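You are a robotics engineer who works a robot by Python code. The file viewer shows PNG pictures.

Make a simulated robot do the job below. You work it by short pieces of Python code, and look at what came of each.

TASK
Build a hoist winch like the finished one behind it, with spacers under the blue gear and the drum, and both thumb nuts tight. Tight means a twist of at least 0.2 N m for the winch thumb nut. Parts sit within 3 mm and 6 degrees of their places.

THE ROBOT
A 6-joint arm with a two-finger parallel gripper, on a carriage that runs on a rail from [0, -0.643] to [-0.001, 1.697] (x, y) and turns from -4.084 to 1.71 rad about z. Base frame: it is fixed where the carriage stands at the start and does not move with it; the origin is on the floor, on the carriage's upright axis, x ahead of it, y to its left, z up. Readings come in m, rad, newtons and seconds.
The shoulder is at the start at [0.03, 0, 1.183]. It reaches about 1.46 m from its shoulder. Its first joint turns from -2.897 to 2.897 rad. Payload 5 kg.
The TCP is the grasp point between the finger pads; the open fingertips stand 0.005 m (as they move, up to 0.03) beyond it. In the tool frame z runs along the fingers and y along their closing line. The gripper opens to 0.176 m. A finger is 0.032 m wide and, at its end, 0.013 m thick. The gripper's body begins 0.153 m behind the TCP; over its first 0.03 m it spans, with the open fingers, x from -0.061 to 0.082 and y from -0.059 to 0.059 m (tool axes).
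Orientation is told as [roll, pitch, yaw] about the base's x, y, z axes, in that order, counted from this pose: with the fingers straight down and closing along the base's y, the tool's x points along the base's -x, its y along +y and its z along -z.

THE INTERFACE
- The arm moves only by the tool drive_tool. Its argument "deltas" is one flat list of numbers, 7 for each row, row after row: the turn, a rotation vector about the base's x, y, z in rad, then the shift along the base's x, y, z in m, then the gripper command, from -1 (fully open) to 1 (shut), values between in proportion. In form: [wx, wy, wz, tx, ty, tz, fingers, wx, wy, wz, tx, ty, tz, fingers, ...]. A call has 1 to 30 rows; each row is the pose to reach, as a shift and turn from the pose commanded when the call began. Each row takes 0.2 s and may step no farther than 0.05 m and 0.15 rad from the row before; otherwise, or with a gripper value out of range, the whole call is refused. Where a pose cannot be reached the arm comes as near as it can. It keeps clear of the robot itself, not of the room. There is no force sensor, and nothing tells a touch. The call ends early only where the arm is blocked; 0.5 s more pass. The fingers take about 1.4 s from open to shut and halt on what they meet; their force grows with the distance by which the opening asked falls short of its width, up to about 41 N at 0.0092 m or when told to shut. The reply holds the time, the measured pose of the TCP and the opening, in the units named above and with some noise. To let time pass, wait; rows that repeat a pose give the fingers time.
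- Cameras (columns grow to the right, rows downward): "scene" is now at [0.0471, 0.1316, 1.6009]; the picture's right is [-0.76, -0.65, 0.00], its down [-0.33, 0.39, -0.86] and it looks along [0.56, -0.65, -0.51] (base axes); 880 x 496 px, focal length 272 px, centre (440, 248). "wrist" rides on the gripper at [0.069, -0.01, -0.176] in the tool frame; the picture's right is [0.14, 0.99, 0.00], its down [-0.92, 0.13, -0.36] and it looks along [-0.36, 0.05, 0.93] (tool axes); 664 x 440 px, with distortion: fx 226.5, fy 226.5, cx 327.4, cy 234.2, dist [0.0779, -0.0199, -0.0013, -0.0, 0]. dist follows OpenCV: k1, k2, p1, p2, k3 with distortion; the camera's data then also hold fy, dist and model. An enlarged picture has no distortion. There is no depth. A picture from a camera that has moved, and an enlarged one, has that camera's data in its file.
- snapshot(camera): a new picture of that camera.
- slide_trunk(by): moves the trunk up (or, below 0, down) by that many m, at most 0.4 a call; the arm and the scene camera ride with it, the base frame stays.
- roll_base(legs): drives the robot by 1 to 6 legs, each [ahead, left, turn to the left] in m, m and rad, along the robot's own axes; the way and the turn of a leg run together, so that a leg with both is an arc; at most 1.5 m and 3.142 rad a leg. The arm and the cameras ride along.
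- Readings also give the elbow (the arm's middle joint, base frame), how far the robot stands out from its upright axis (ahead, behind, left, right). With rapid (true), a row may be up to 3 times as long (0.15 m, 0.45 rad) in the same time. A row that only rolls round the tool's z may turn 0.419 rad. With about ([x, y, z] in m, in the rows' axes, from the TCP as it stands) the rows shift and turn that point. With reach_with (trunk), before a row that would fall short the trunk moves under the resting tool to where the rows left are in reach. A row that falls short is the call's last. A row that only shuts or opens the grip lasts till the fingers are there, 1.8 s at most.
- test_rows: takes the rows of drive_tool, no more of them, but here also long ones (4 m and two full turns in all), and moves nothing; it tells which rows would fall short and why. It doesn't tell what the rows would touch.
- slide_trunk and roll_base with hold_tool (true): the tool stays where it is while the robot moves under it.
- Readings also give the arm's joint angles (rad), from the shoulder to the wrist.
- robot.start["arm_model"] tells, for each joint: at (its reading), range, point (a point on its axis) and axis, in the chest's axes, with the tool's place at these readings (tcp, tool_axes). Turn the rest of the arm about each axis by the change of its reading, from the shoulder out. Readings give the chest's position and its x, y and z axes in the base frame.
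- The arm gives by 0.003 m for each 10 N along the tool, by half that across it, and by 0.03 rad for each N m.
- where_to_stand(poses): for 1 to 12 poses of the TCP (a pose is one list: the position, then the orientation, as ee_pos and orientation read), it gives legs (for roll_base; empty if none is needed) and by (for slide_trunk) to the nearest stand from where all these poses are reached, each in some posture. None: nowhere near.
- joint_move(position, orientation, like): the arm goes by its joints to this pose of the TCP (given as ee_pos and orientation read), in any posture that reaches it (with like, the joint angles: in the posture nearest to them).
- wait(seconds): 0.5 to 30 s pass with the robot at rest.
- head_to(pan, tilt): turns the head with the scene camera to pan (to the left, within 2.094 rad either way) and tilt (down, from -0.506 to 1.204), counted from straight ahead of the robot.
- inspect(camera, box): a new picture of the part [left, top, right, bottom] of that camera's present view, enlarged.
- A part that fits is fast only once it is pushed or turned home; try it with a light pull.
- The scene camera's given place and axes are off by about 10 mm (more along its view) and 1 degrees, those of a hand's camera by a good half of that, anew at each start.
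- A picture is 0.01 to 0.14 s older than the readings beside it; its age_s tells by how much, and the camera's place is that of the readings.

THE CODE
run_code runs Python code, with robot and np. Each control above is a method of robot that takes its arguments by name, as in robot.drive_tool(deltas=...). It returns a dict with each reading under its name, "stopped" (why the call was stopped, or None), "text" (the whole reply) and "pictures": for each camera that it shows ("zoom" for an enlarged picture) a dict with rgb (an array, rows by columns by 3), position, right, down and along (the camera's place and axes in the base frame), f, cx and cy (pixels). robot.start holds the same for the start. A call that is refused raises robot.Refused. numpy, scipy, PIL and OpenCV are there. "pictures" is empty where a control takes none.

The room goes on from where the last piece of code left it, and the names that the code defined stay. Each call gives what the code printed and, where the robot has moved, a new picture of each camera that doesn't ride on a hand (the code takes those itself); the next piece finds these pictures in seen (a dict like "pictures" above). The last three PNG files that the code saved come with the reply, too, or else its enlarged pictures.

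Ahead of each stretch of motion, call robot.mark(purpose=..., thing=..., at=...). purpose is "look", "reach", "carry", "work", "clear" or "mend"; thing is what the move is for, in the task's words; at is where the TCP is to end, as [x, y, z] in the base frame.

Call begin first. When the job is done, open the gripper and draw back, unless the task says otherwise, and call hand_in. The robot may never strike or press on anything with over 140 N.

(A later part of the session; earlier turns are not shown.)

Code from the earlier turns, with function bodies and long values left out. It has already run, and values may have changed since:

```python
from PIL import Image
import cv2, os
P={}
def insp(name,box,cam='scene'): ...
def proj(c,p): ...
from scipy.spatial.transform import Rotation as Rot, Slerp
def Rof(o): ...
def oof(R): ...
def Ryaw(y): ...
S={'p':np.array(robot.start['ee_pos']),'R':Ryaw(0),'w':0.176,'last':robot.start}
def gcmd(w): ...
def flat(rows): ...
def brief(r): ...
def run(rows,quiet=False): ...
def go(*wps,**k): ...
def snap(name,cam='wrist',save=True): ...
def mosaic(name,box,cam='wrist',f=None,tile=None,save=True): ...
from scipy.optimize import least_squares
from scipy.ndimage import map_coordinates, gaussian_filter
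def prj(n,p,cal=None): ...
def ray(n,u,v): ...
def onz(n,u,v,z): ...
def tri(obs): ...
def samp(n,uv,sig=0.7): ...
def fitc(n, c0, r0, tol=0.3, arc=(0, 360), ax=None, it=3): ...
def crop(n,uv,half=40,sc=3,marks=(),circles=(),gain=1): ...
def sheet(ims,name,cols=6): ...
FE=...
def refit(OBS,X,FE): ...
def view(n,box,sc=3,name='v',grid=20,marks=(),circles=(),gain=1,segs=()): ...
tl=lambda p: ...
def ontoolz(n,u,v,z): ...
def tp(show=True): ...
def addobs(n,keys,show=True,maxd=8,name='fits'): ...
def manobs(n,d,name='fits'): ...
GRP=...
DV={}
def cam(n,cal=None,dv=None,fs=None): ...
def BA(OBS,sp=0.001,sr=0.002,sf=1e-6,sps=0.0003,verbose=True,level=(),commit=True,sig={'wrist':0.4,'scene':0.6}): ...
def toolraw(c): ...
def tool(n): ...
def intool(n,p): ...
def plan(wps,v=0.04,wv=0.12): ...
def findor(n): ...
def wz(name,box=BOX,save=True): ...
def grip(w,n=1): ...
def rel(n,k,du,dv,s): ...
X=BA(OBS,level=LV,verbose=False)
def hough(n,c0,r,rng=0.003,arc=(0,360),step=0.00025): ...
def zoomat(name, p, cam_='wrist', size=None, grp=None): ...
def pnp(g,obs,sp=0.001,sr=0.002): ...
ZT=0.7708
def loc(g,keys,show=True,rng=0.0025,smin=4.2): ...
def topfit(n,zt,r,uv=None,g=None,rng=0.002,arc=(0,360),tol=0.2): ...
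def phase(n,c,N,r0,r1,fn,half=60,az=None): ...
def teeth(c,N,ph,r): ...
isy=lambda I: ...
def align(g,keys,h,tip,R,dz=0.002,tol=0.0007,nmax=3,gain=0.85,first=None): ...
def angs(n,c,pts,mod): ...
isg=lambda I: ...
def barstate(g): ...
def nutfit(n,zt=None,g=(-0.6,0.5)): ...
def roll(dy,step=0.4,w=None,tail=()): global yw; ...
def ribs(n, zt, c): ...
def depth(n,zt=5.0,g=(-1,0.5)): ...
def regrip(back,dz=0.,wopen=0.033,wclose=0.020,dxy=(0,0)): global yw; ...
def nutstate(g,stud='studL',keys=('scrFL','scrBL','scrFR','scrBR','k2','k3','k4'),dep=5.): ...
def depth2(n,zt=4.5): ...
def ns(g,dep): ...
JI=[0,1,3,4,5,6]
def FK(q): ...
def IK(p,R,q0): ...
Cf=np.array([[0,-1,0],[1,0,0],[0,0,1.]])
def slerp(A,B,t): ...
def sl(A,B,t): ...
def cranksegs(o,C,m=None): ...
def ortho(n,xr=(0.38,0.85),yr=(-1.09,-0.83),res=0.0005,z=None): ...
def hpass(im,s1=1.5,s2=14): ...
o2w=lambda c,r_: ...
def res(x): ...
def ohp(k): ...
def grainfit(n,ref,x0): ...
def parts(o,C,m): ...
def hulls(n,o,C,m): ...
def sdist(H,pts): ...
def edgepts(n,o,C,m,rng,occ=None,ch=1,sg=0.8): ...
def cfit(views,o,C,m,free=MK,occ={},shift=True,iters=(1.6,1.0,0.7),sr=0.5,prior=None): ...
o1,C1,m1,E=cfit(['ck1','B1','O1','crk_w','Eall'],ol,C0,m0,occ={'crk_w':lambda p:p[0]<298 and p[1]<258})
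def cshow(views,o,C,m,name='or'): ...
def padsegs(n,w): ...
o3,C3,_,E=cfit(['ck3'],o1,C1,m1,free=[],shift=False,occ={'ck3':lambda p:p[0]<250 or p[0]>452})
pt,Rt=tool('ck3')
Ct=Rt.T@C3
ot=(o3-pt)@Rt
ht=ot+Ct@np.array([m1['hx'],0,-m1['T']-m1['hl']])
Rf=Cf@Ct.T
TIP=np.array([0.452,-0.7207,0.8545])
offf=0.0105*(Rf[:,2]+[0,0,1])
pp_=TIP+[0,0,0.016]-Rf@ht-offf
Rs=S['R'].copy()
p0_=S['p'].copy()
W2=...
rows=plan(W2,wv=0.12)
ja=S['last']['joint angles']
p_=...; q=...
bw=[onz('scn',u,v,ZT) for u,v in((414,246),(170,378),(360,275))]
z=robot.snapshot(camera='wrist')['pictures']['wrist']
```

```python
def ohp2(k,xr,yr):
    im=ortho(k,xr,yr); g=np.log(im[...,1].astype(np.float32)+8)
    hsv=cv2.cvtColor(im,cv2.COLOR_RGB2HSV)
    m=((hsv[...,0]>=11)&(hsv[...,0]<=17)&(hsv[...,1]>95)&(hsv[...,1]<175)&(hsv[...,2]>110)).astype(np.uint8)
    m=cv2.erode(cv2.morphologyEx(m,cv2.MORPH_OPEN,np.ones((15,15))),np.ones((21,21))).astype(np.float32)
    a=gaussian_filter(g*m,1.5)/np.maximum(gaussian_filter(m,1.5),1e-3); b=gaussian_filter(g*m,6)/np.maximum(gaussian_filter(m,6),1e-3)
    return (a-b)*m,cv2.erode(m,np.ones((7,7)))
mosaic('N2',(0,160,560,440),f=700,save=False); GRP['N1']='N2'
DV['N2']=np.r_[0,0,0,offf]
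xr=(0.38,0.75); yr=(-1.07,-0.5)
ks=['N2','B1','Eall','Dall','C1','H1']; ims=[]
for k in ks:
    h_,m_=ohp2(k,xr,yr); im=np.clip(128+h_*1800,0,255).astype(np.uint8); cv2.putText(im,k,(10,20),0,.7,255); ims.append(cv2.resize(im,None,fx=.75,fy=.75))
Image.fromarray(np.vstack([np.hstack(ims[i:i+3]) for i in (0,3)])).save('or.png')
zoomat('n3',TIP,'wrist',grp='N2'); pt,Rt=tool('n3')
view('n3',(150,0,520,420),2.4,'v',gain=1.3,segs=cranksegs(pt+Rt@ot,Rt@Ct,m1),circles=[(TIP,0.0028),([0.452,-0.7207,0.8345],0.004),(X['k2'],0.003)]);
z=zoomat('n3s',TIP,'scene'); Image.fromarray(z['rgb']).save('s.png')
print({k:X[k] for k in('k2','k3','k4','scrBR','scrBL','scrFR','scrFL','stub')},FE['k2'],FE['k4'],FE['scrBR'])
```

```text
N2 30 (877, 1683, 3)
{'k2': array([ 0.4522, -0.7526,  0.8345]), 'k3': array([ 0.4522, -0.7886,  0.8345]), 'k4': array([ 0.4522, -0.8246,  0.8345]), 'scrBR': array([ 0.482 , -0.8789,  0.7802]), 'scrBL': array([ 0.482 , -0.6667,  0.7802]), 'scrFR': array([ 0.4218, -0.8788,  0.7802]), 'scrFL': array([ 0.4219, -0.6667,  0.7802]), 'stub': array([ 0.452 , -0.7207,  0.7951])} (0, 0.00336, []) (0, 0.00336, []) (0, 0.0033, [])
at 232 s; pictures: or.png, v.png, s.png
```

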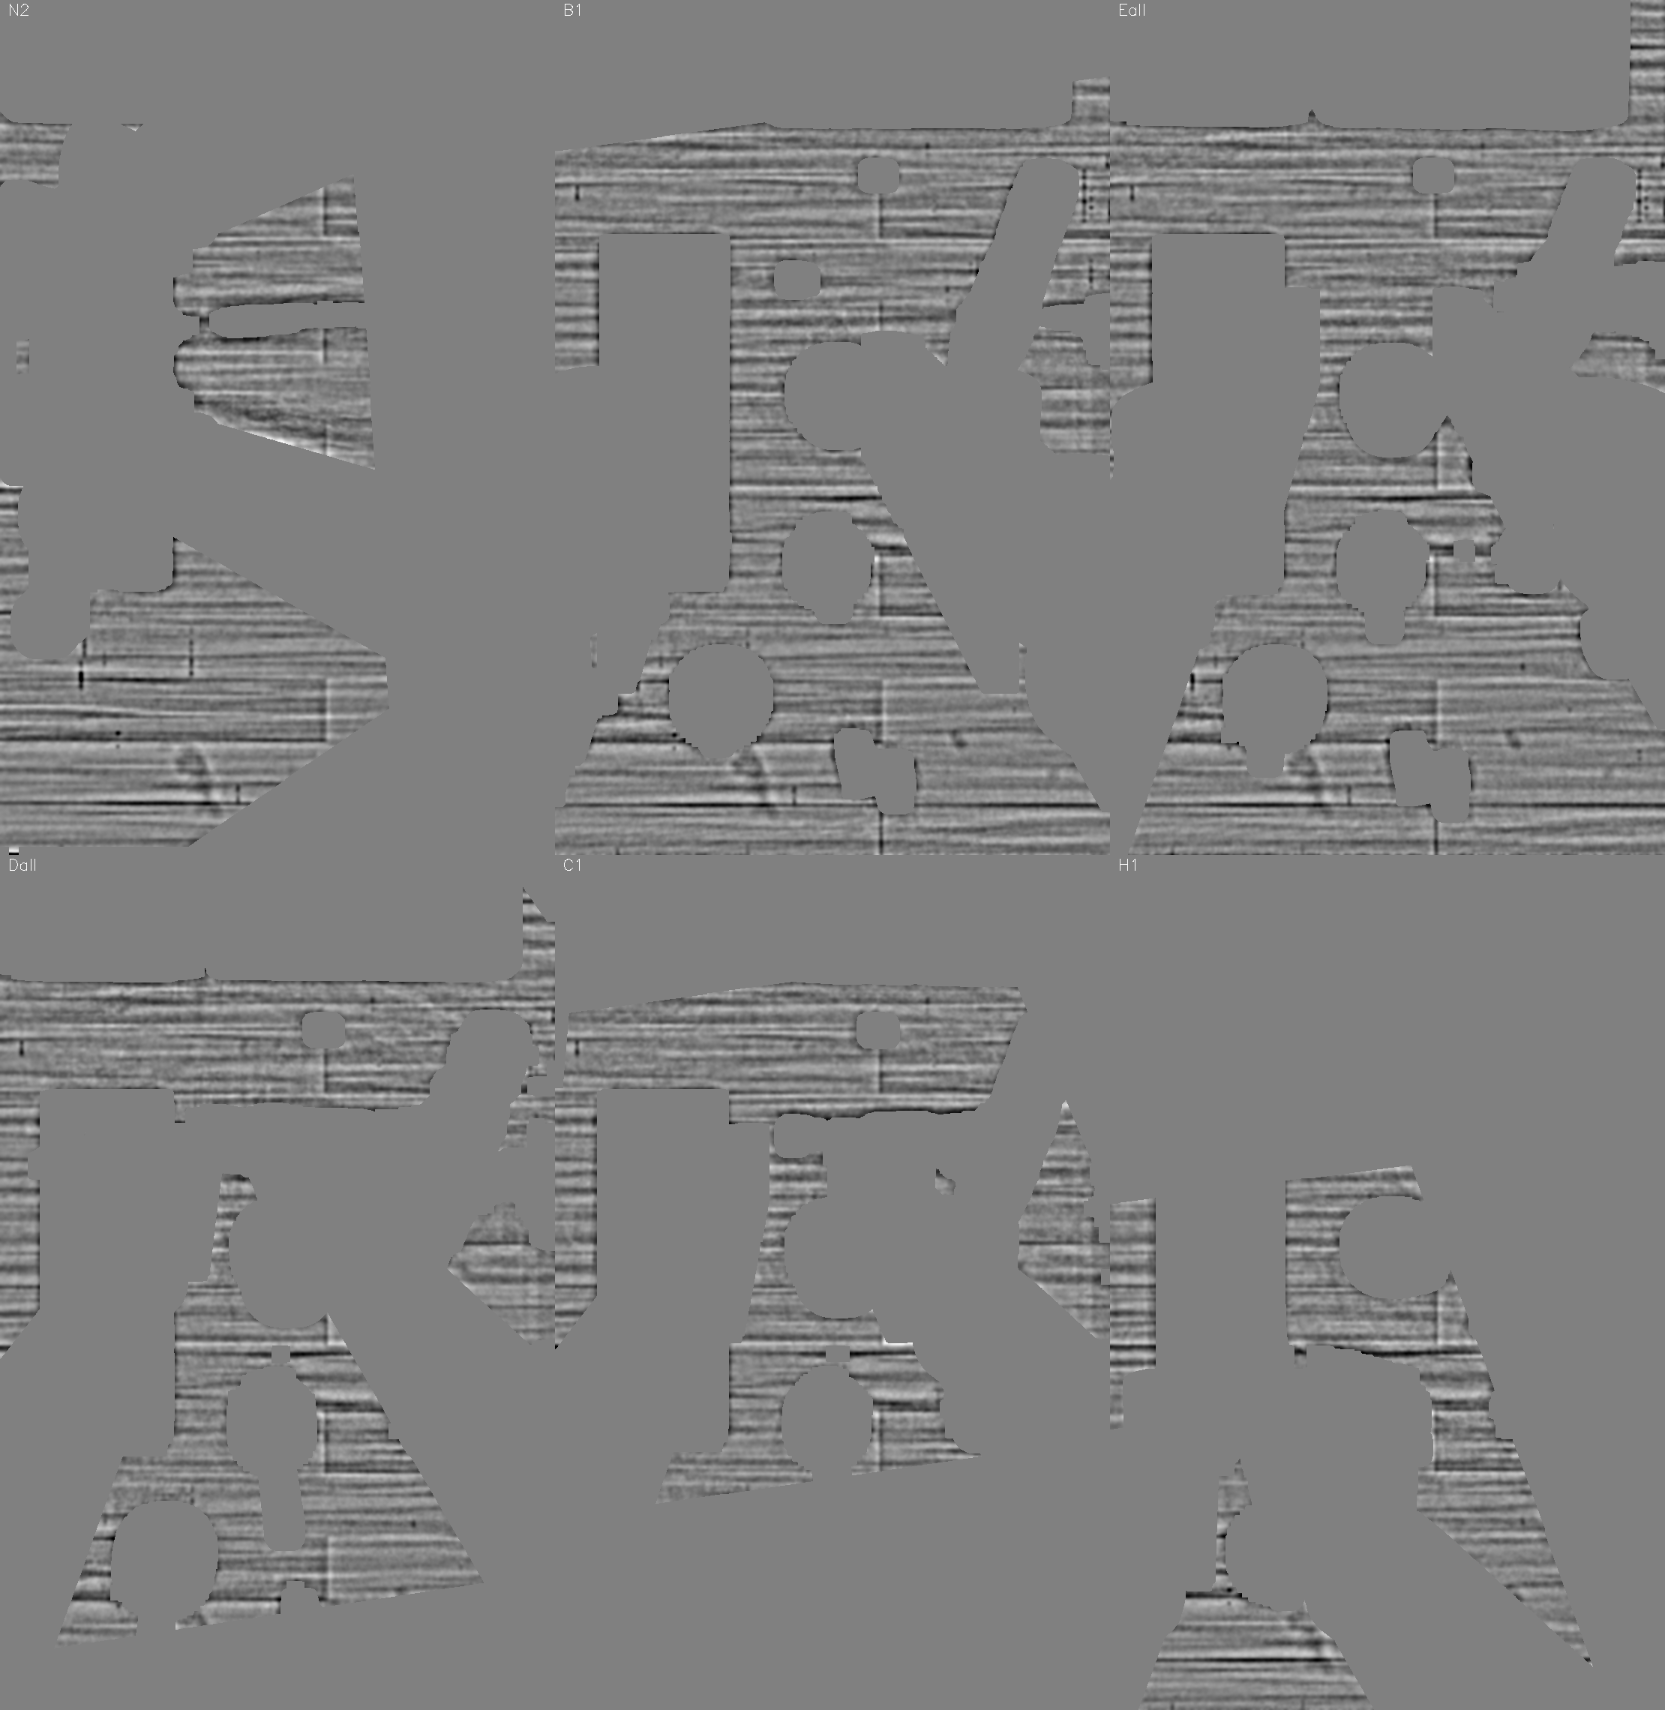

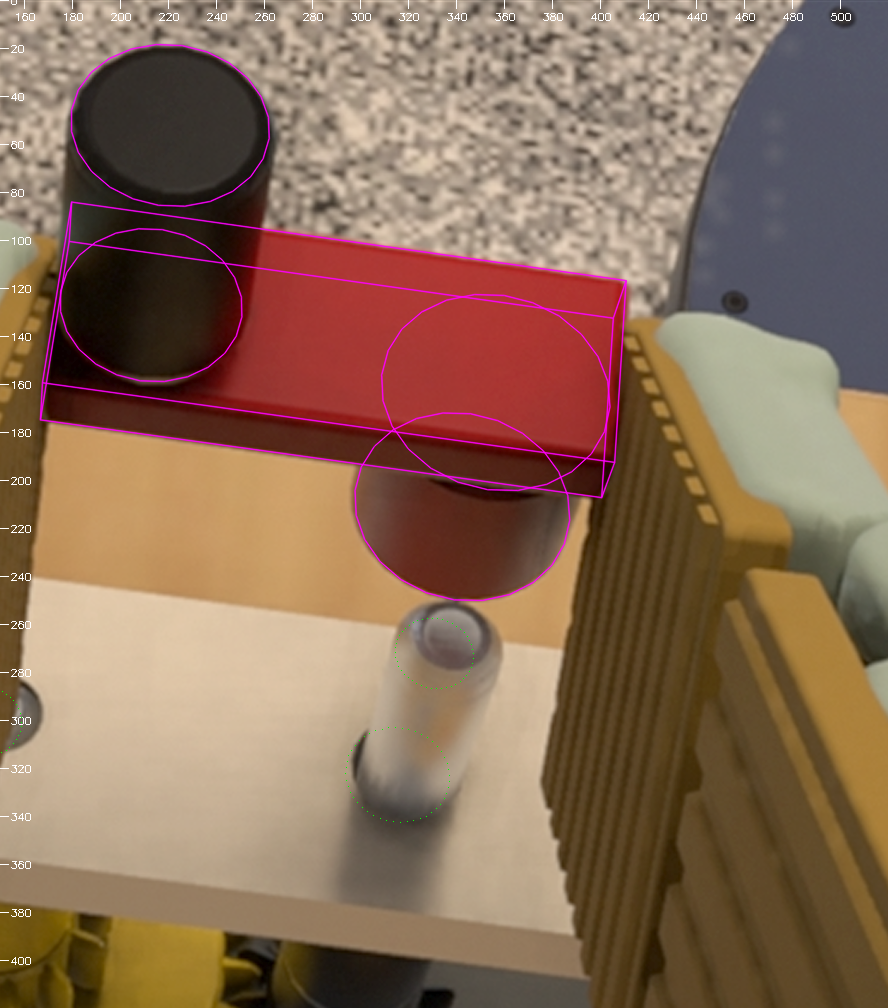

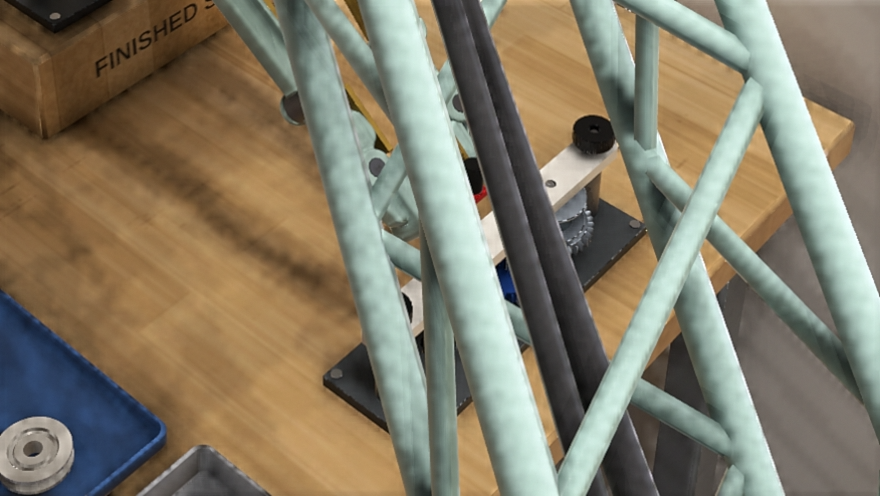

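```python
def gfit(n,refs,x0,obs=(),xr=(0.38,0.75),yr=(-1.07,-0.5),wl=3):
    g=GRP.get(n,n); DV[g]=np.array(x0); hm_,mm=ohp2(n,xr,yr); o0=cam(n); pts=[];val=[]
    for ref in refs:
        hr,mr=ohp2(ref,xr,yr); rr_,cc_=np.nonzero((mm*mr)>0); rr_=rr_[::5];cc_=cc_[::5]
        pts.append(np.stack([xr[0]+cc_*0.0005,yr[1]-rr_*0.0005,0*cc_+ZT],1)); val.append(hr[rr_,cc_])
    pts=np.vstack(pts); val=np.concatenate(val)
    def res(x):
        DV[g]=x[:6]; o,R,f,cx,cy=cam(n); d=((pts-o)@R)@o0[1].T; w=o0[0]+d*((ZT-o0[0][2])/d[:,2:3])
        a=(map_coordinates(hm_,[(yr[1]-w[:,1])/0.0005,(w[:,0]-xr[0])/0.0005],order=1)-x[6]*val)/0.05
        b=[(prj(nn,Xp)-uv)*wl for nn,Xp,uv in obs]
        return np.r_[a,np.ravel(b)]
    s=least_squares(res,np.r_[x0,1],x_scale=[1e-3]*6+[.1],jac=lambda x:np.stack([(res(x+e)-res(x-e))/(2*e.sum()) for e in np.eye(7)*1e-4],1))
    res(s.x); print(s.x*1e3,s.fun[:len(val)].std(),(val/.05).std(),s.fun[len(val):]/wl); return s.x[:6]
for refs in(['B1'],['Eall'],['M1'],['B1','Eall','Dall']):
    x=gfit('N2',refs,np.r_[0,0,0,offf+[0.0005,-0.0005,0]]); pt,Rt=tool('n3'); print(refs,'hub',pt+Rt@ht,'axis',(Rt@Ct)[:,2])
obs=[];ims=[]
for k in('k4','scrBR'):
    n='n3_'+k; zoomat(n,X[k],grp='N2'); c,sc=hough(n,X[k],FE[k][1],0.002); c,rr,q=fitc(n,c,FE[k][1],tol=0.2); print(k,(c-X[k])*1e3,rr,q,sc); obs.append((n,X[k],prj(n,c)))
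    ims.append(crop(n,prj(n,c),40,4,marks=[c],circles=[(c,rr)],gain=1.3))
sheet(ims,'fits',8)
view('n3',(270,220,400,370),6,'v',gain=1.0,circles=[(TIP,0.0028),([0.452,-0.7207,0.8345],0.004)]);
view('n3',(270,220,400,370),6,'v2',gain=1.0);
```

```text
[ -2.5552   2.9149   0.616   -6.4389  -0.493    2.5476 950.414 ] 0.11631770197488467 0.2660507 []
['B1'] hub [ 0.4506 -0.7223  0.8705] axis [0.0059 0.002  1.    ]
[ -1.7631   1.6903   0.6706  -6.819   -0.7528   2.769  964.2749] 0.11616883212021734 0.2622449 []
['Eall'] hub [ 0.4504 -0.7225  0.8706] axis [0.0046 0.0012 1.    ]
[ -3.4093   3.6137  -0.5504  -5.9146  -0.657    1.9073 949.2681] 0.09541999005460482 0.29160893 []
['M1'] hub [ 0.451  -0.7225  0.8699] axis [0.0066 0.0028 1.    ]
[ -0.3026   0.6192   0.8141  -7.1558  -1.2906   3.2897 906.0991] 0.13555460495969357 0.2618409 []
['B1', 'Eall', 'Dall'] hub [ 0.4503 -0.7227  0.8711] axis [ 0.0036 -0.0003  1.    ]
k4 [-0.4446 -0.1609  0.    ] 0.003326570616893779 1.0 14.596429
scrBR [-0.0507 -0.2898  0.    ] 0.0033207925750545508 0.8 10.751353
at 232 s; pictures: fits.png, v.png, v2.png
```

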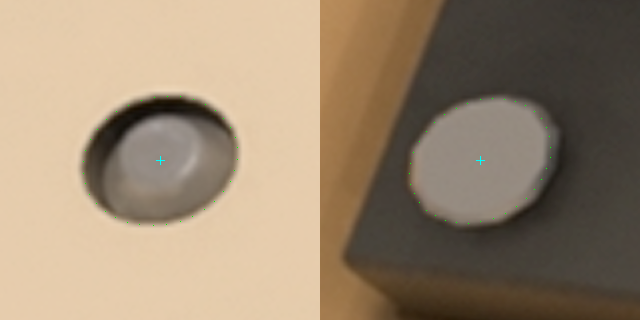

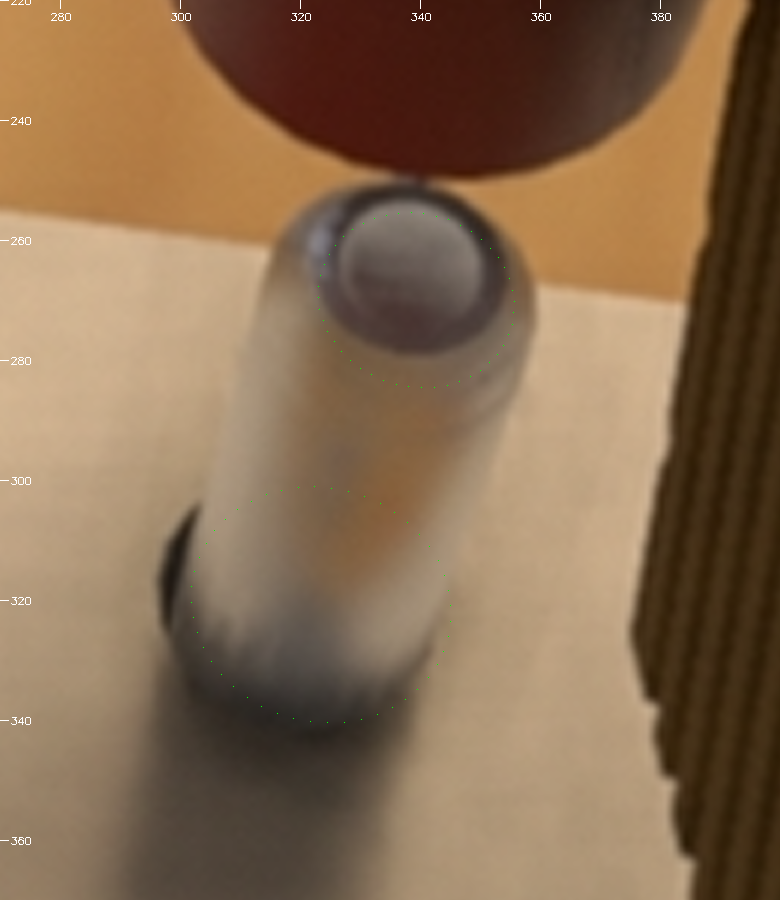

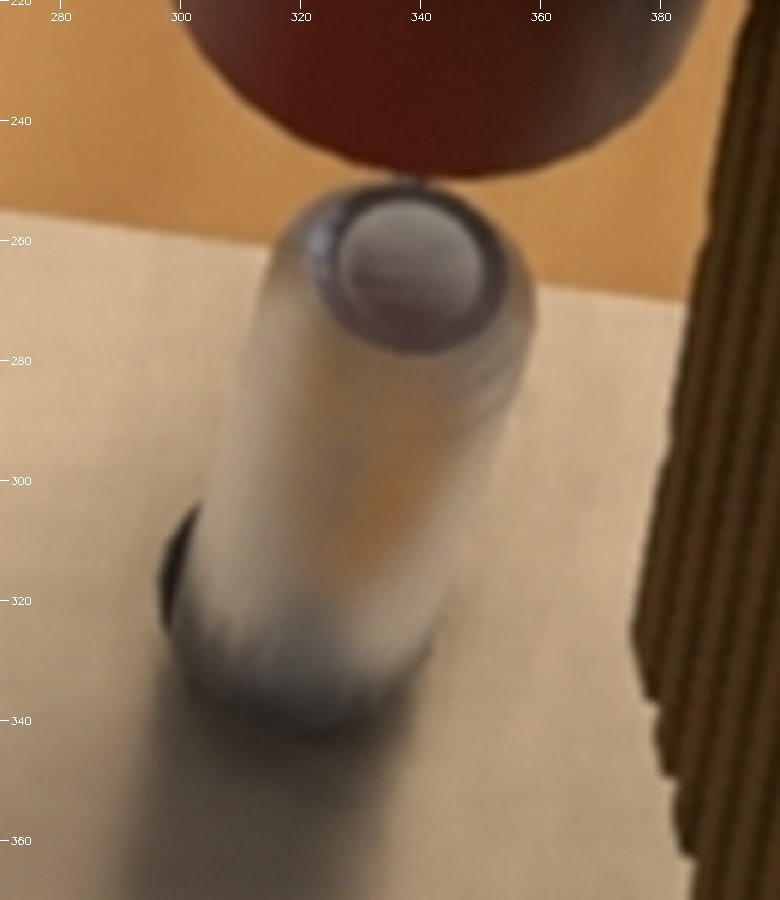

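```python
x=gfit('N2',['B1','Eall','M1'],DV['N2'],obs); pt,Rt=tool('n3'); hub=pt+Rt@ht; print('hub',hub,(Rt@Ct)[:,2])
for z_ in(0.8545,0.8555,0.8565): print(onz('n3',338.5,264.5,z_))
TIP=np.array([0.4519,-0.7208,0.8555])
e=hub-TIP; print(e*1e3)
go((S['p']+[-e[0],-e[1],-(e[2]-0.004)],None,None,0.005))
def locate(g,prev):
    mosaic(g,(0,160,560,440),f=700,save=False); DV[g]=DV[prev].copy(); obs=[]
    for k in('k4','scrBR'):
        n=g+'_'+k
        if zoomat(n,X[k],grp=g) is None: continue
        c,sc=hough(n,X[k],FE[k][1],0.003); c,rr,q=fitc(n,c,FE[k][1],tol=0.2); print(k,(c-X[k])*1e3,round(rr*1e3,2),q,round(sc,1))
        if q>0.6 and sc>7: obs.append((n,X[k],prj(n,c)))
    x0=DV[g].copy()
    if obs: x0[3:5]-=np.mean([onz(n,*uv,Xp[2])-Xp for n,Xp,uv in obs],0)[:2]
    gfit(g,['N2'],x0,obs); zoomat(g+'z',[0.452,-0.7207,0.853],grp=g); pt,Rt=tool(g+'z'); hub=pt+Rt@ht
    print('hub',hub,'off',(hub-TIP)*1e3,'axis',(Rt@Ct)[:,2])
    view(g+'z',(130,0,520,400),2.4,'v',gain=1.3,segs=cranksegs(pt+Rt@ot,Rt@Ct,m1),circles=[([0.452,-0.7208,0.8345],0.004)])
    return hub
hub=locate('N4','N2')
```

```text
[ -1.234    2.282    0.5772  -6.5694  -0.9824   2.7763 944.2155] 0.09573469552174706 0.2726332 [-0.5653  0.4694  0.6512 -0.5405]
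hub [ 0.4506 -0.7226  0.8707] [0.0052 0.0006 1.    ]
[ 0.4515 -0.7208  0.8545]
[ 0.452  -0.7209  0.8555]
[ 0.4526 -0.721   0.8565]
[-1.3232 -1.7804 15.2084]
t 233.4 pos [0.4778, -0.7315, 0.8732] ori [0.003, 0.846, 0.008] w 0.0355 q [0.496, 0.876, 0.0, 1.765, -0.38, 1.302, -0.244] trunk [-0.07, 0.28] stop None
  err mm [-2.1909 -2.029   0.8154] mrad [ 0.1047  3.7741 -0.5658]
N4 30 (877, 1683, 3)
k4 [0.3219 0.1095 0.    ] 3.34 1.0 15.0
scrBR [ 0.5755 -0.0276  0.    ] 3.31 0.7666666666666667 10.6
[ -0.6467   1.3033  -0.9853  -7.2041  -1.4933   2.6398 942.0607] 0.08864803445301687 0.27288678 [-0.2123  0.4342  0.6664 -0.2499]
hub [ 0.4517 -0.7209  0.8595] off [-0.1847 -0.114   4.0398] axis [0.0049 0.0003 1.    ]
at 233 s; pictures: scene, v.png
```

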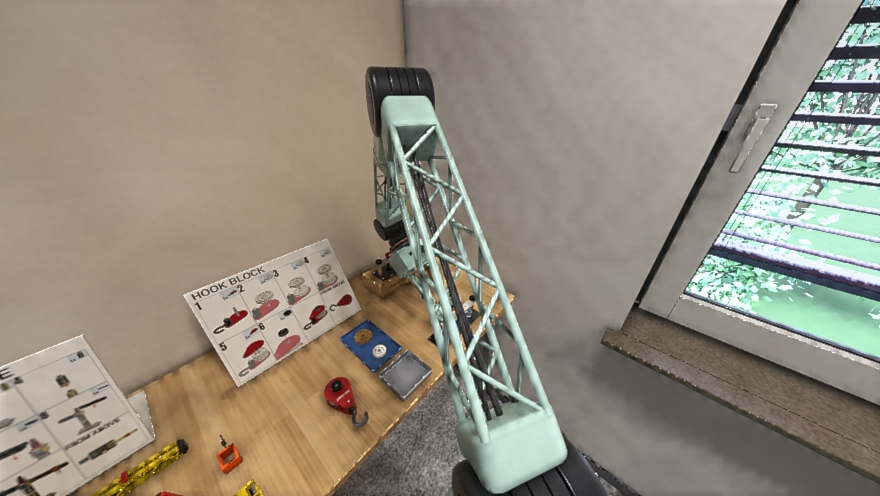

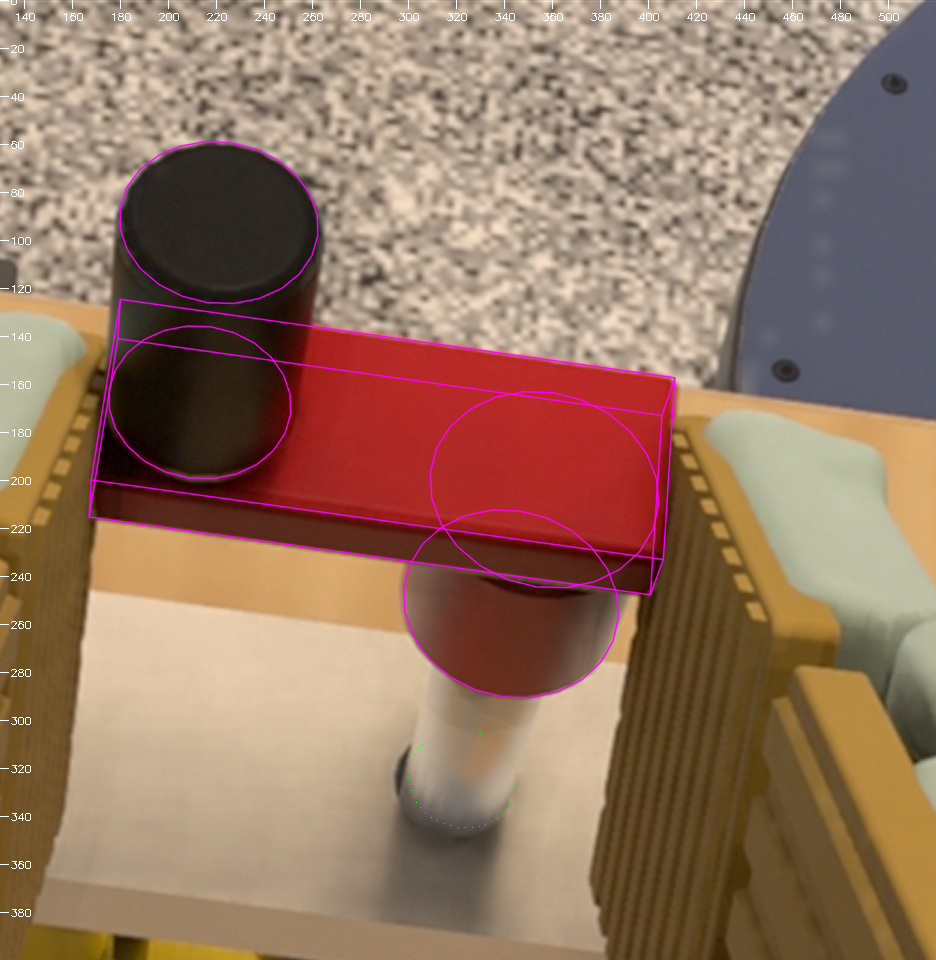

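```python
go((S['p']+[0.0002,0.0001,-0.0175],None,None,0.004))
hub=locate('N5','N4')
```

```text
t 234.7 pos [0.479, -0.7318, 0.8544] ori [0.004, 0.848, 0.006] w 0.0355 q [0.496, 0.899, 0.0, 1.763, -0.382, 1.283, -0.236] trunk [-0.07, 0.28] stop None
  err mm [-1.1909 -2.429  -0.4846] mrad [ 0.7576  5.7788 -3.314 ]
N5 30 (877, 1683, 3)
k4 [0.2568 1.3541 0.    ] 3.31 1.0 14.9
scrBR [-0.1272  1.7396  0.    ] 3.39 0.825 10.6
[ -2.1263  -1.9009  -1.9032  -7.2169  -2.1103   4.1701 920.0279] 0.12157235936770228 0.27092698 [ 0.2132  0.0028  0.1254 -0.0872]
hub [ 0.452  -0.7212  0.8426] off [  0.1105  -0.369  -12.8539] axis [0.003  0.0012 1.    ]
at 235 s; pictures: scene, v.png
```

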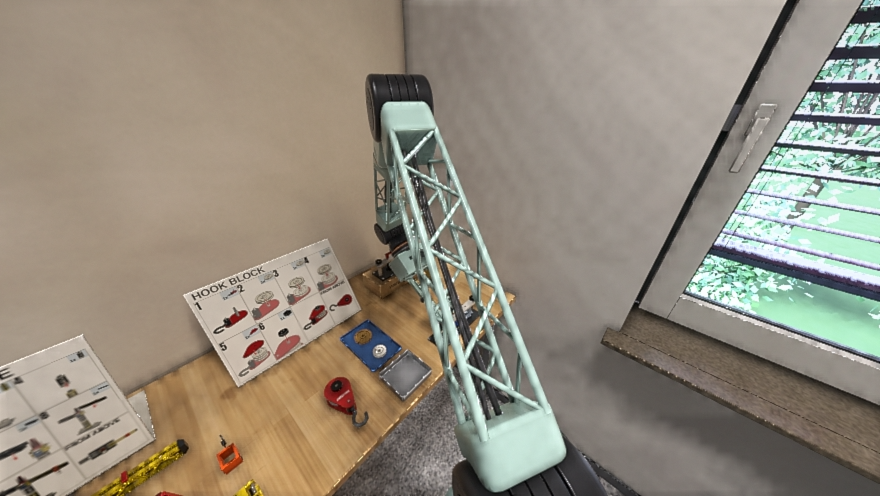

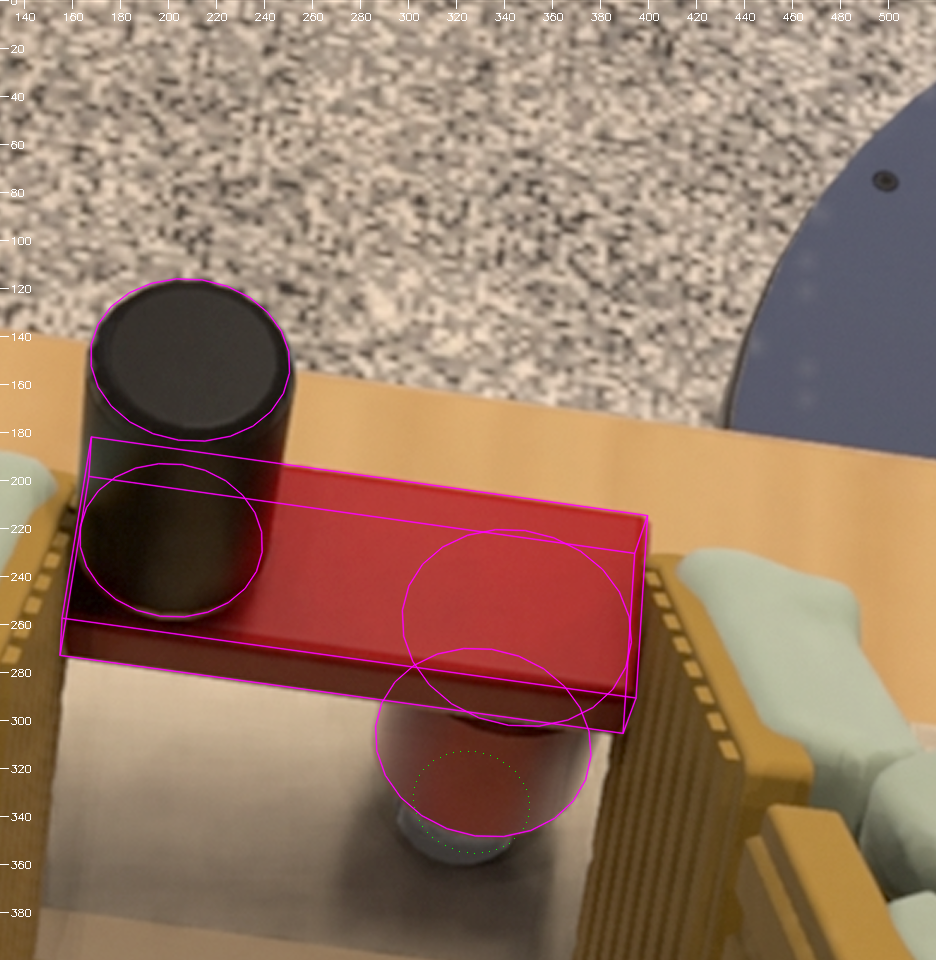

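```python
robot.mark(purpose='work',thing='crank',at=[float(x) for x in S['p']-[0,0,0.005]])
go((S['p']+[0,0,-0.005],None,None,0.002))
hub=locate('N6','N5')
```

```text
t 235.6 pos [0.479, -0.7318, 0.854] ori [0.01, 0.854, 0.01] w 0.0355 q [0.496, 0.904, 0.0, 1.756, -0.382, 1.293, -0.239] trunk [-0.07, 0.28] stop None
  err mm [-1.1909 -2.429   4.1154] mrad [ 4.6563 11.8165 -3.8167]
N6 30 (877, 1683, 3)
k4 [ 1.1209 -1.9331  0.    ] 3.34 0.975 15.0
scrBR [ 1.3739 -2.4819  0.    ] 3.31 0.7416666666666667 10.7
[  1.0113   0.0559  -1.7159  -8.3522  -0.9467   3.6854 922.6386] 0.09663826681800858 0.26954523 [-0.3111  0.2098  0.8733 -0.1552]
hub [ 0.4523 -0.7211  0.8422] off [  0.388   -0.3023 -13.2862] axis [ 0.0119 -0.0044  0.9999]
at 236 s; pictures: scene, v.png
```

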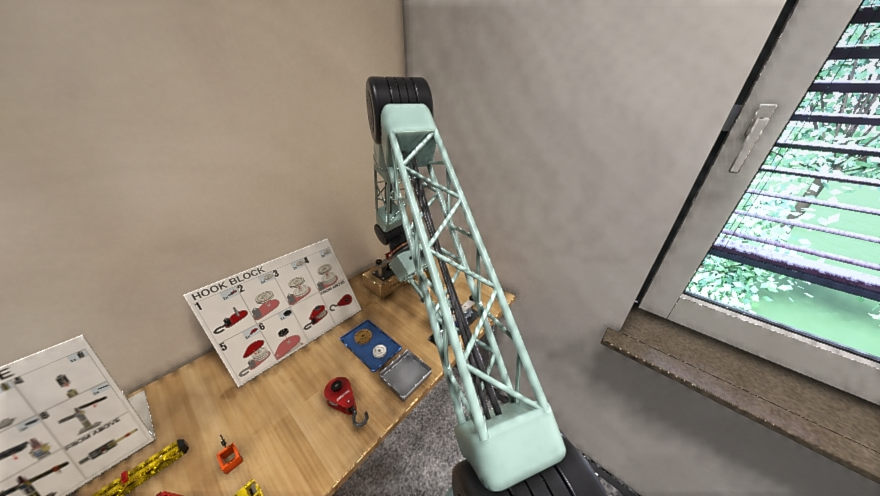

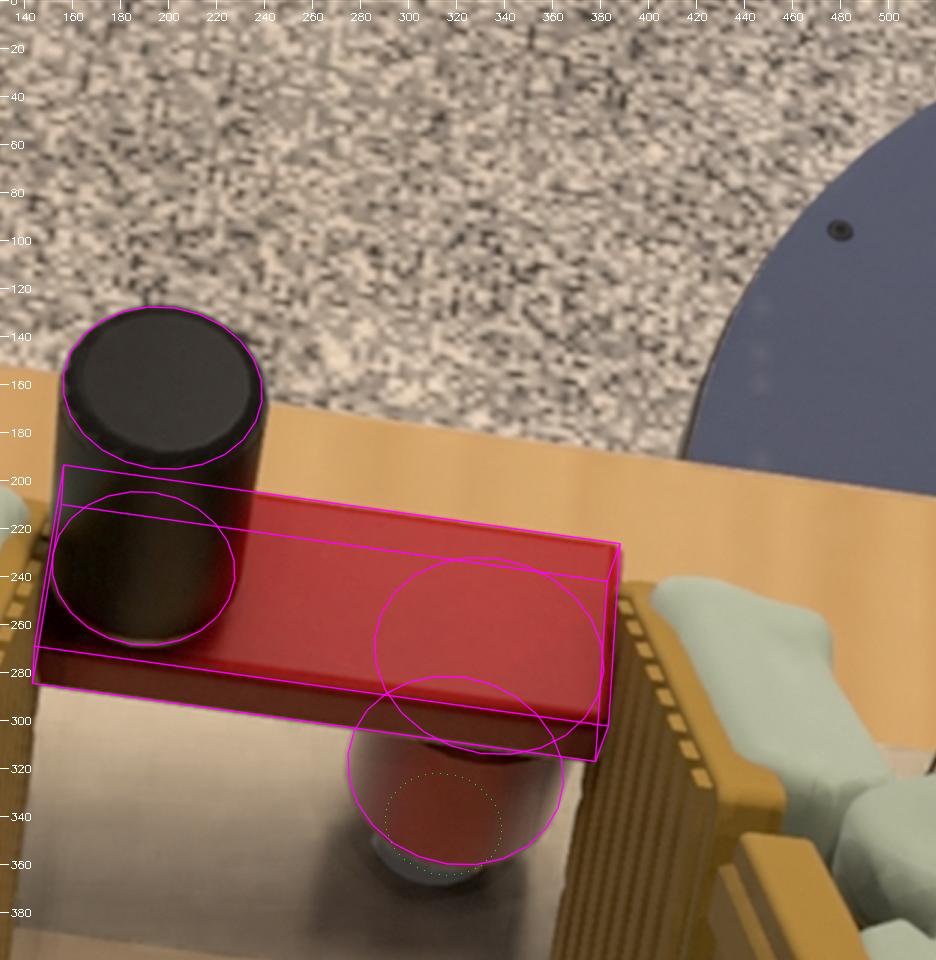

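```python
print({k:X[k] for k in('s2','s3','s4','sFL','sBL')})
d_=(X['s2']-X['s4']); d_[2]=0; d_/=np.linalg.norm(d_)
sh_=X['s2']+d_*0.032; print(sh_,d_)
cand=[]
for k in P:
    try:
        o,R,f,cx,cy=cam(k); q=(sh_+[0,0,0.02]-o)@R
        if q[2]<=0: continue
        uv=prj(k,sh_+[0,0,0.02]); H_,W_=P[k]['rgb'].shape[:2]
        if 30<uv[0]<W_-30 and 30<uv[1]<H_-30:
            im=P[k]['rgb'][int(uv[1])-25:int(uv[1])+25,int(uv[0])-25:int(uv[0])+25].astype(int)
            red=((im[...,0]>90)&(im[...,1]<0.42*im[...,0])).mean()
            if red>0.02: cand.append((k,round(f/q[2]/1000,2),round(red,2)))
    except Exception as e: pass
print(cand)
Cs=np.stack([d_,np.cross([0,0,1],d_),[0,0,1]],1)
os_=sh_+[0,0,0.008+m1['hl']+m1['T']]-d_*m1['hx']
ks=[c[0] for c in sorted(cand,key=lambda c:-c[1])[:3]]
ims=[]
for k in ks:
    c=prj(k,os_-[0,0,0.008]); oc,R,f,cx,cy=cam(k); d=((os_-oc)@R)[2]; h=int(0.04*f/d); sc=600/(2*h)
    ims.append(cv2.resize(view(k,(int(c[0])-h,int(c[1])-h,int(c[0])+h,int(c[1])+h),sc,None,gain=1.3,segs=cranksegs(os_,Cs,m1),circles=[(sh_,0.0044),(X['s2'],0.0034),(X['s3'],0.0034)]),(600,600)))
Image.fromarray(np.hstack(ims)).save('or.png')
```

```text
{'s2': array([ 0.8169, -0.8021,  0.9044]), 's3': array([ 0.8169, -0.838 ,  0.9044]), 's4': array([ 0.8169, -0.874 ,  0.9044]), 'sFL': array([ 0.7866, -0.7165,  0.8507]), 'sBL': array([ 0.8466, -0.7164,  0.8507])}
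[ 0.8168 -0.7701  0.9044] [-0.0009  1.      0.    ]
[('z0', np.float64(0.75), np.float64(0.08)), ('sa', np.float64(1.77), np.float64(0.41)), ('B2', np.float64(3.71), np.float64(0.86)), ('Bs1', np.float64(1.38), np.float64(0.25)), ('Ds2', np.float64(1.38), np.float64(0.25)), ('Ds3', np.float64(1.04), np.float64(0.15)), ('Es1', np.float64(1.38), np.float64(0.26)), ('ts', np.float64(1.47), np.float64(0.28)), ('ts2', np.float64(1.47), np.float64(0.31))]
at 236 s; pictures: or.png
```

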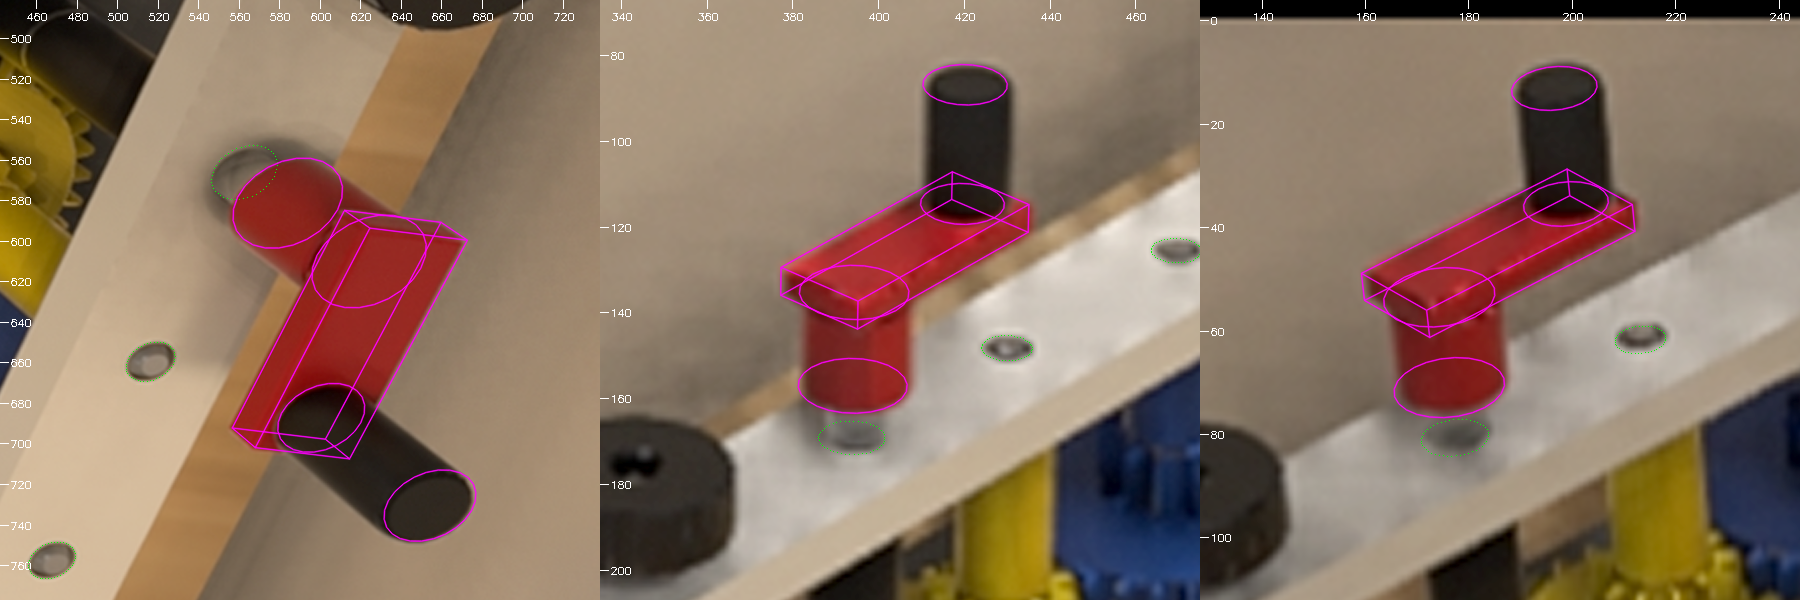

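```python
p0_=S['p']+[0,0,0.004]; R_=S['R'].copy(); pend=p0_+[0.06,0.0,0.13]
robot.mark(purpose='clear',thing='crank',at=[float(x) for x in pend])
Re=Rot.from_rotvec([0,-0.2,0]).as_matrix()@R_
rows=[(p0_,R_,0.0),(p0_,R_,0.046)]
r=run(rows,quiet=True); print(r['grip_width'])
r=go((p0_+[0.022,0,0.024],None,0.046,0.012),(p0_+[0.04,0,0.06],None,0.06,0.025),(pend,Re,0.14,0.03))
z=robot.snapshot(camera='wrist')['pictures']['wrist']; Image.fromarray(z['rgb']).save('wr.png')
print(prj({**z,'cam':'wrist'},[[0.452,-0.66,0.8],[0.452,-0.89,0.8],[0.452,-0.72,0.88]]))
```

```text
0.0464
t 238.3 pos [0.5389, -0.7307, 0.9827] ori [0.001, 0.641, 0.006] w 0.1405 q [0.49, 0.702, 0.0, 1.707, -0.297, 1.325, -0.333] trunk [-0.07, 0.28] stop None
  err mm [-1.2909 -1.329  -1.1846] mrad [ 0.2416 -1.2312 -1.1697]
[[366.8878 216.2484]
 [231.5801 197.4704]
 [337.8465 190.5213]]
at 238 s; pictures: scene, wr.png
```

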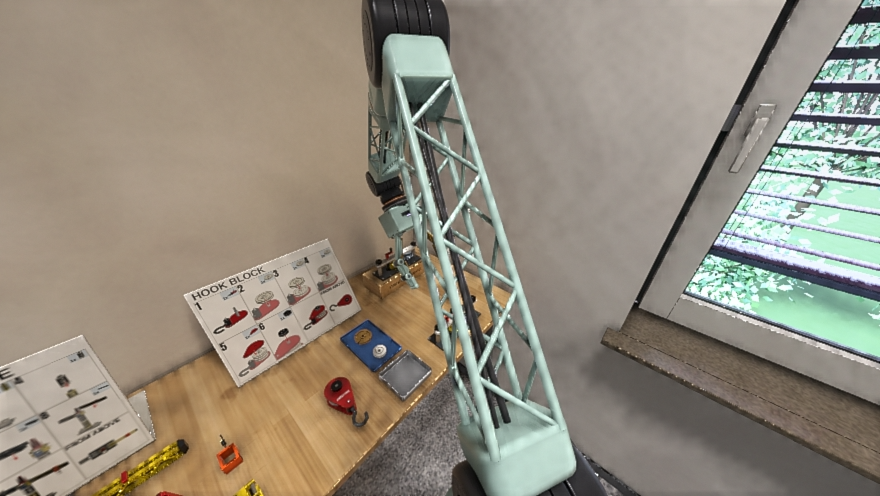

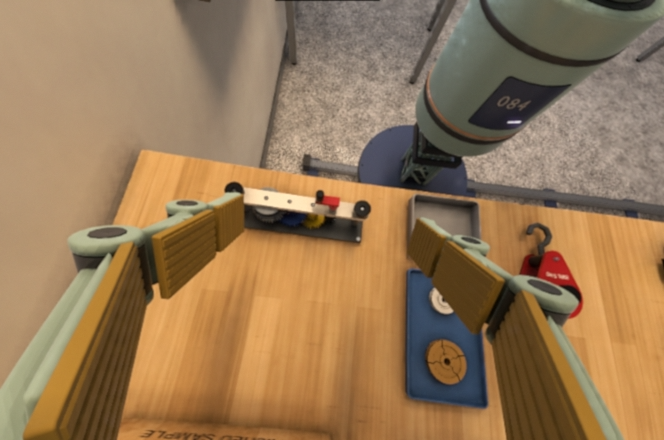

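```python
m=mosaic('Fin',(215,170,380,250),f=1800,tile=(90,60))
DV['Fin']=np.r_[0,0,0,0.0105*(S['R'][:,2]+[0,0,1])]; obs=[]
for k in('k2','k3','k4','scrBL','scrBR'):
    c,sc=hough('Fin',X[k],FE[k][1],0.004); c,rr,q=fitc('Fin',c,FE[k][1],tol=0.2); print(k,(c-X[k])*1e3,rr,q,sc)
    if q>0.6 and sc>7: obs.append(('Fin',k,*prj('Fin',c)))
print(pnp('Fin',obs,sp=0.01,sr=0.003),DV['Fin']*1e3)
oF=np.array([0.452,-0.7208,0.8345+0.008+m1['hl']+m1['T']])-Cf[:,0]*m1['hx']
c=prj('Fin',oF-[0,0,0.008]); view('Fin',(int(c[0])-200,int(c[1])-170,int(c[0])+200,int(c[1])+170),2.2,'v',gain=1.3,segs=cranksegs(oF,Cf,m1),circles=[(X['k2'],0.0034)]);
z=robot.inspect(camera='scene',box=[350,225,520,370])['pictures']['zoom']; Image.fromarray(z['rgb']).save('s.png')
```

```text
Fin 6 (789, 1575, 3)
k2 [-0.1228 -0.5356  0.    ] 0.003315379349069281 1.0 13.671536
k3 [-0.1706 -0.2198  0.    ] 0.003308346412430129 0.9916666666666667 15.021148
k4 [-0.2804  0.1021  0.    ] 0.003315527073448073 1.0 14.847664
scrBL [-0.5871 -0.955   0.    ] 0.003186328822057809 0.9083333333333333 11.774208
scrBR [ 2.4807 -2.3527  0.    ] 0.0028563290177480265 0.6833333333333333 1.8492762
[('k2', 0.3), ('k3', 0.1), ('k4', 0.3), ('scrBL', 0.2)] [-0.8815 -0.2535  0.3065 -5.1495  0.8869  4.6089]
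at 238 s; pictures: Fin.png, v.png, s.png
```

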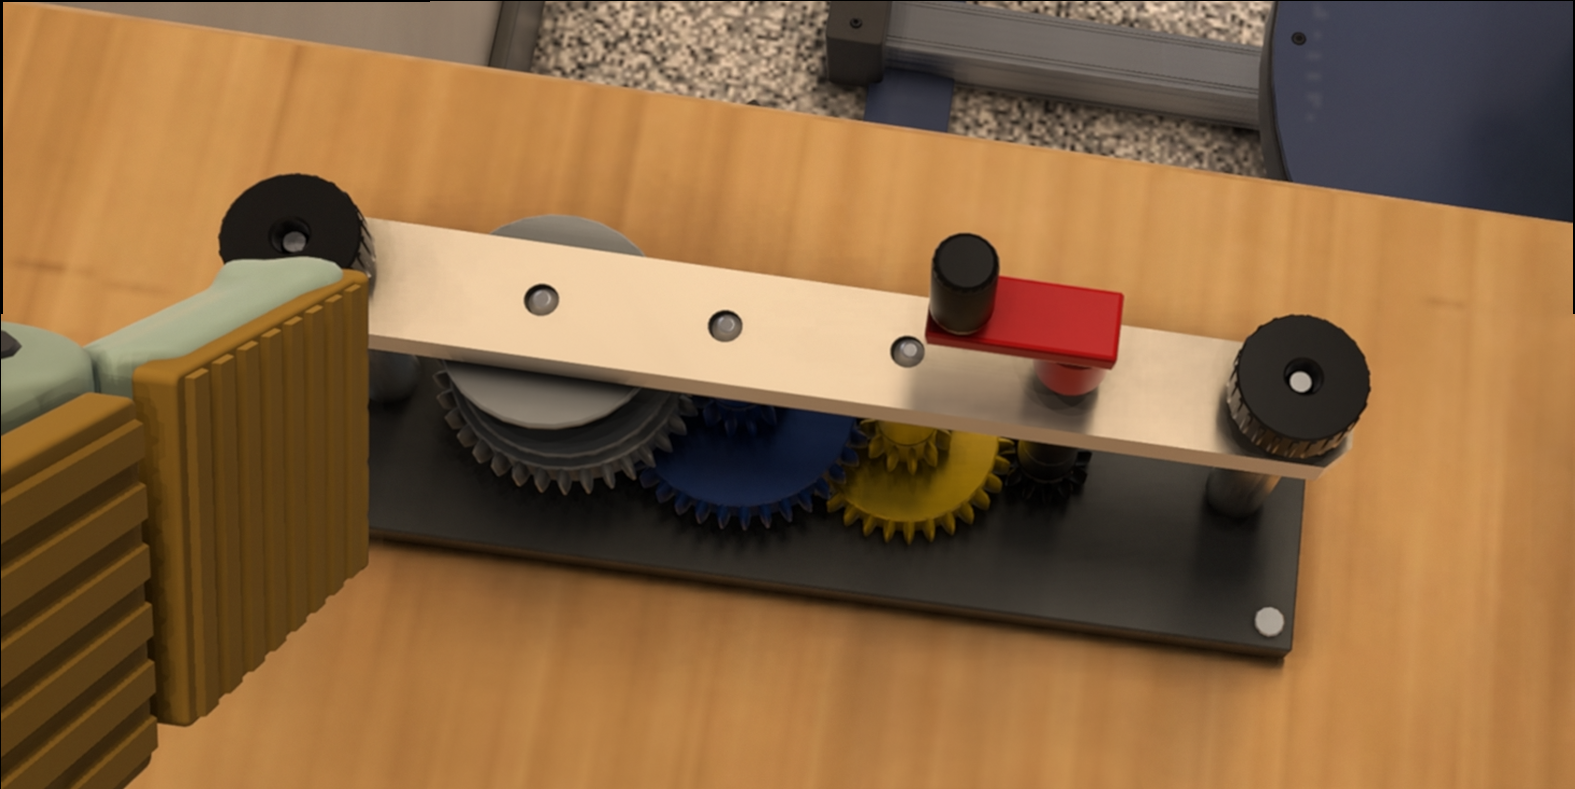

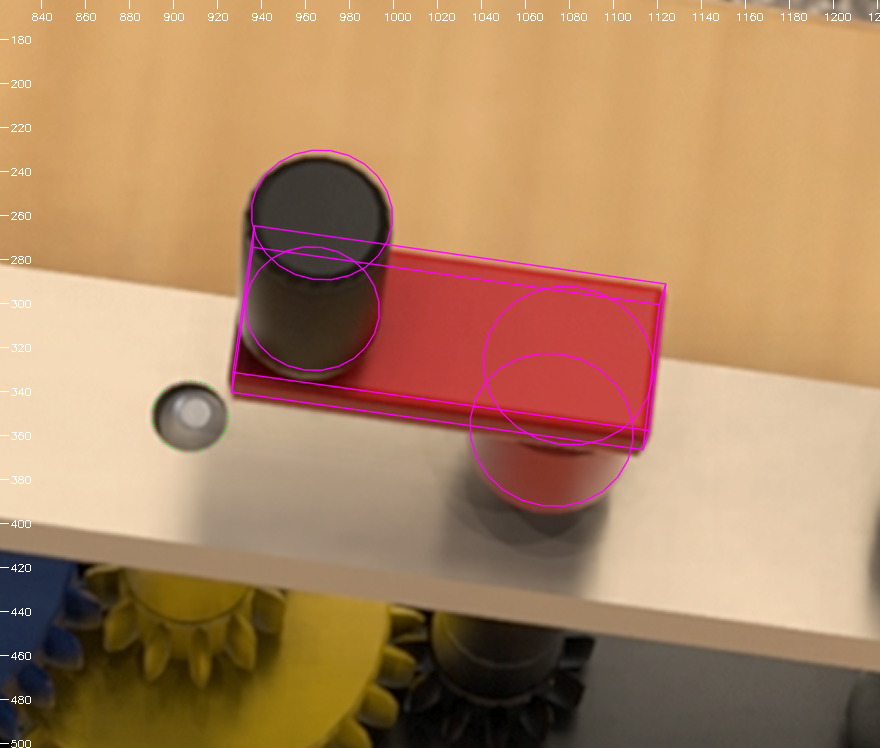

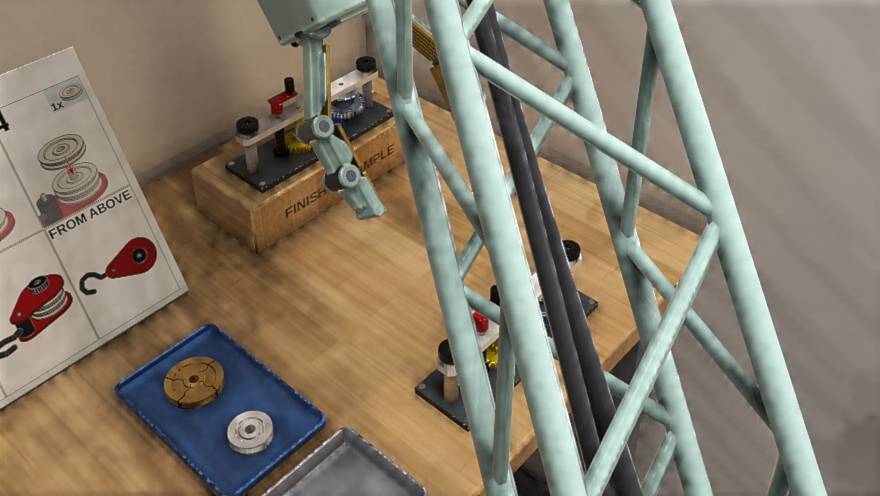

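Request:
hand_in()

```text
Handed in.
```

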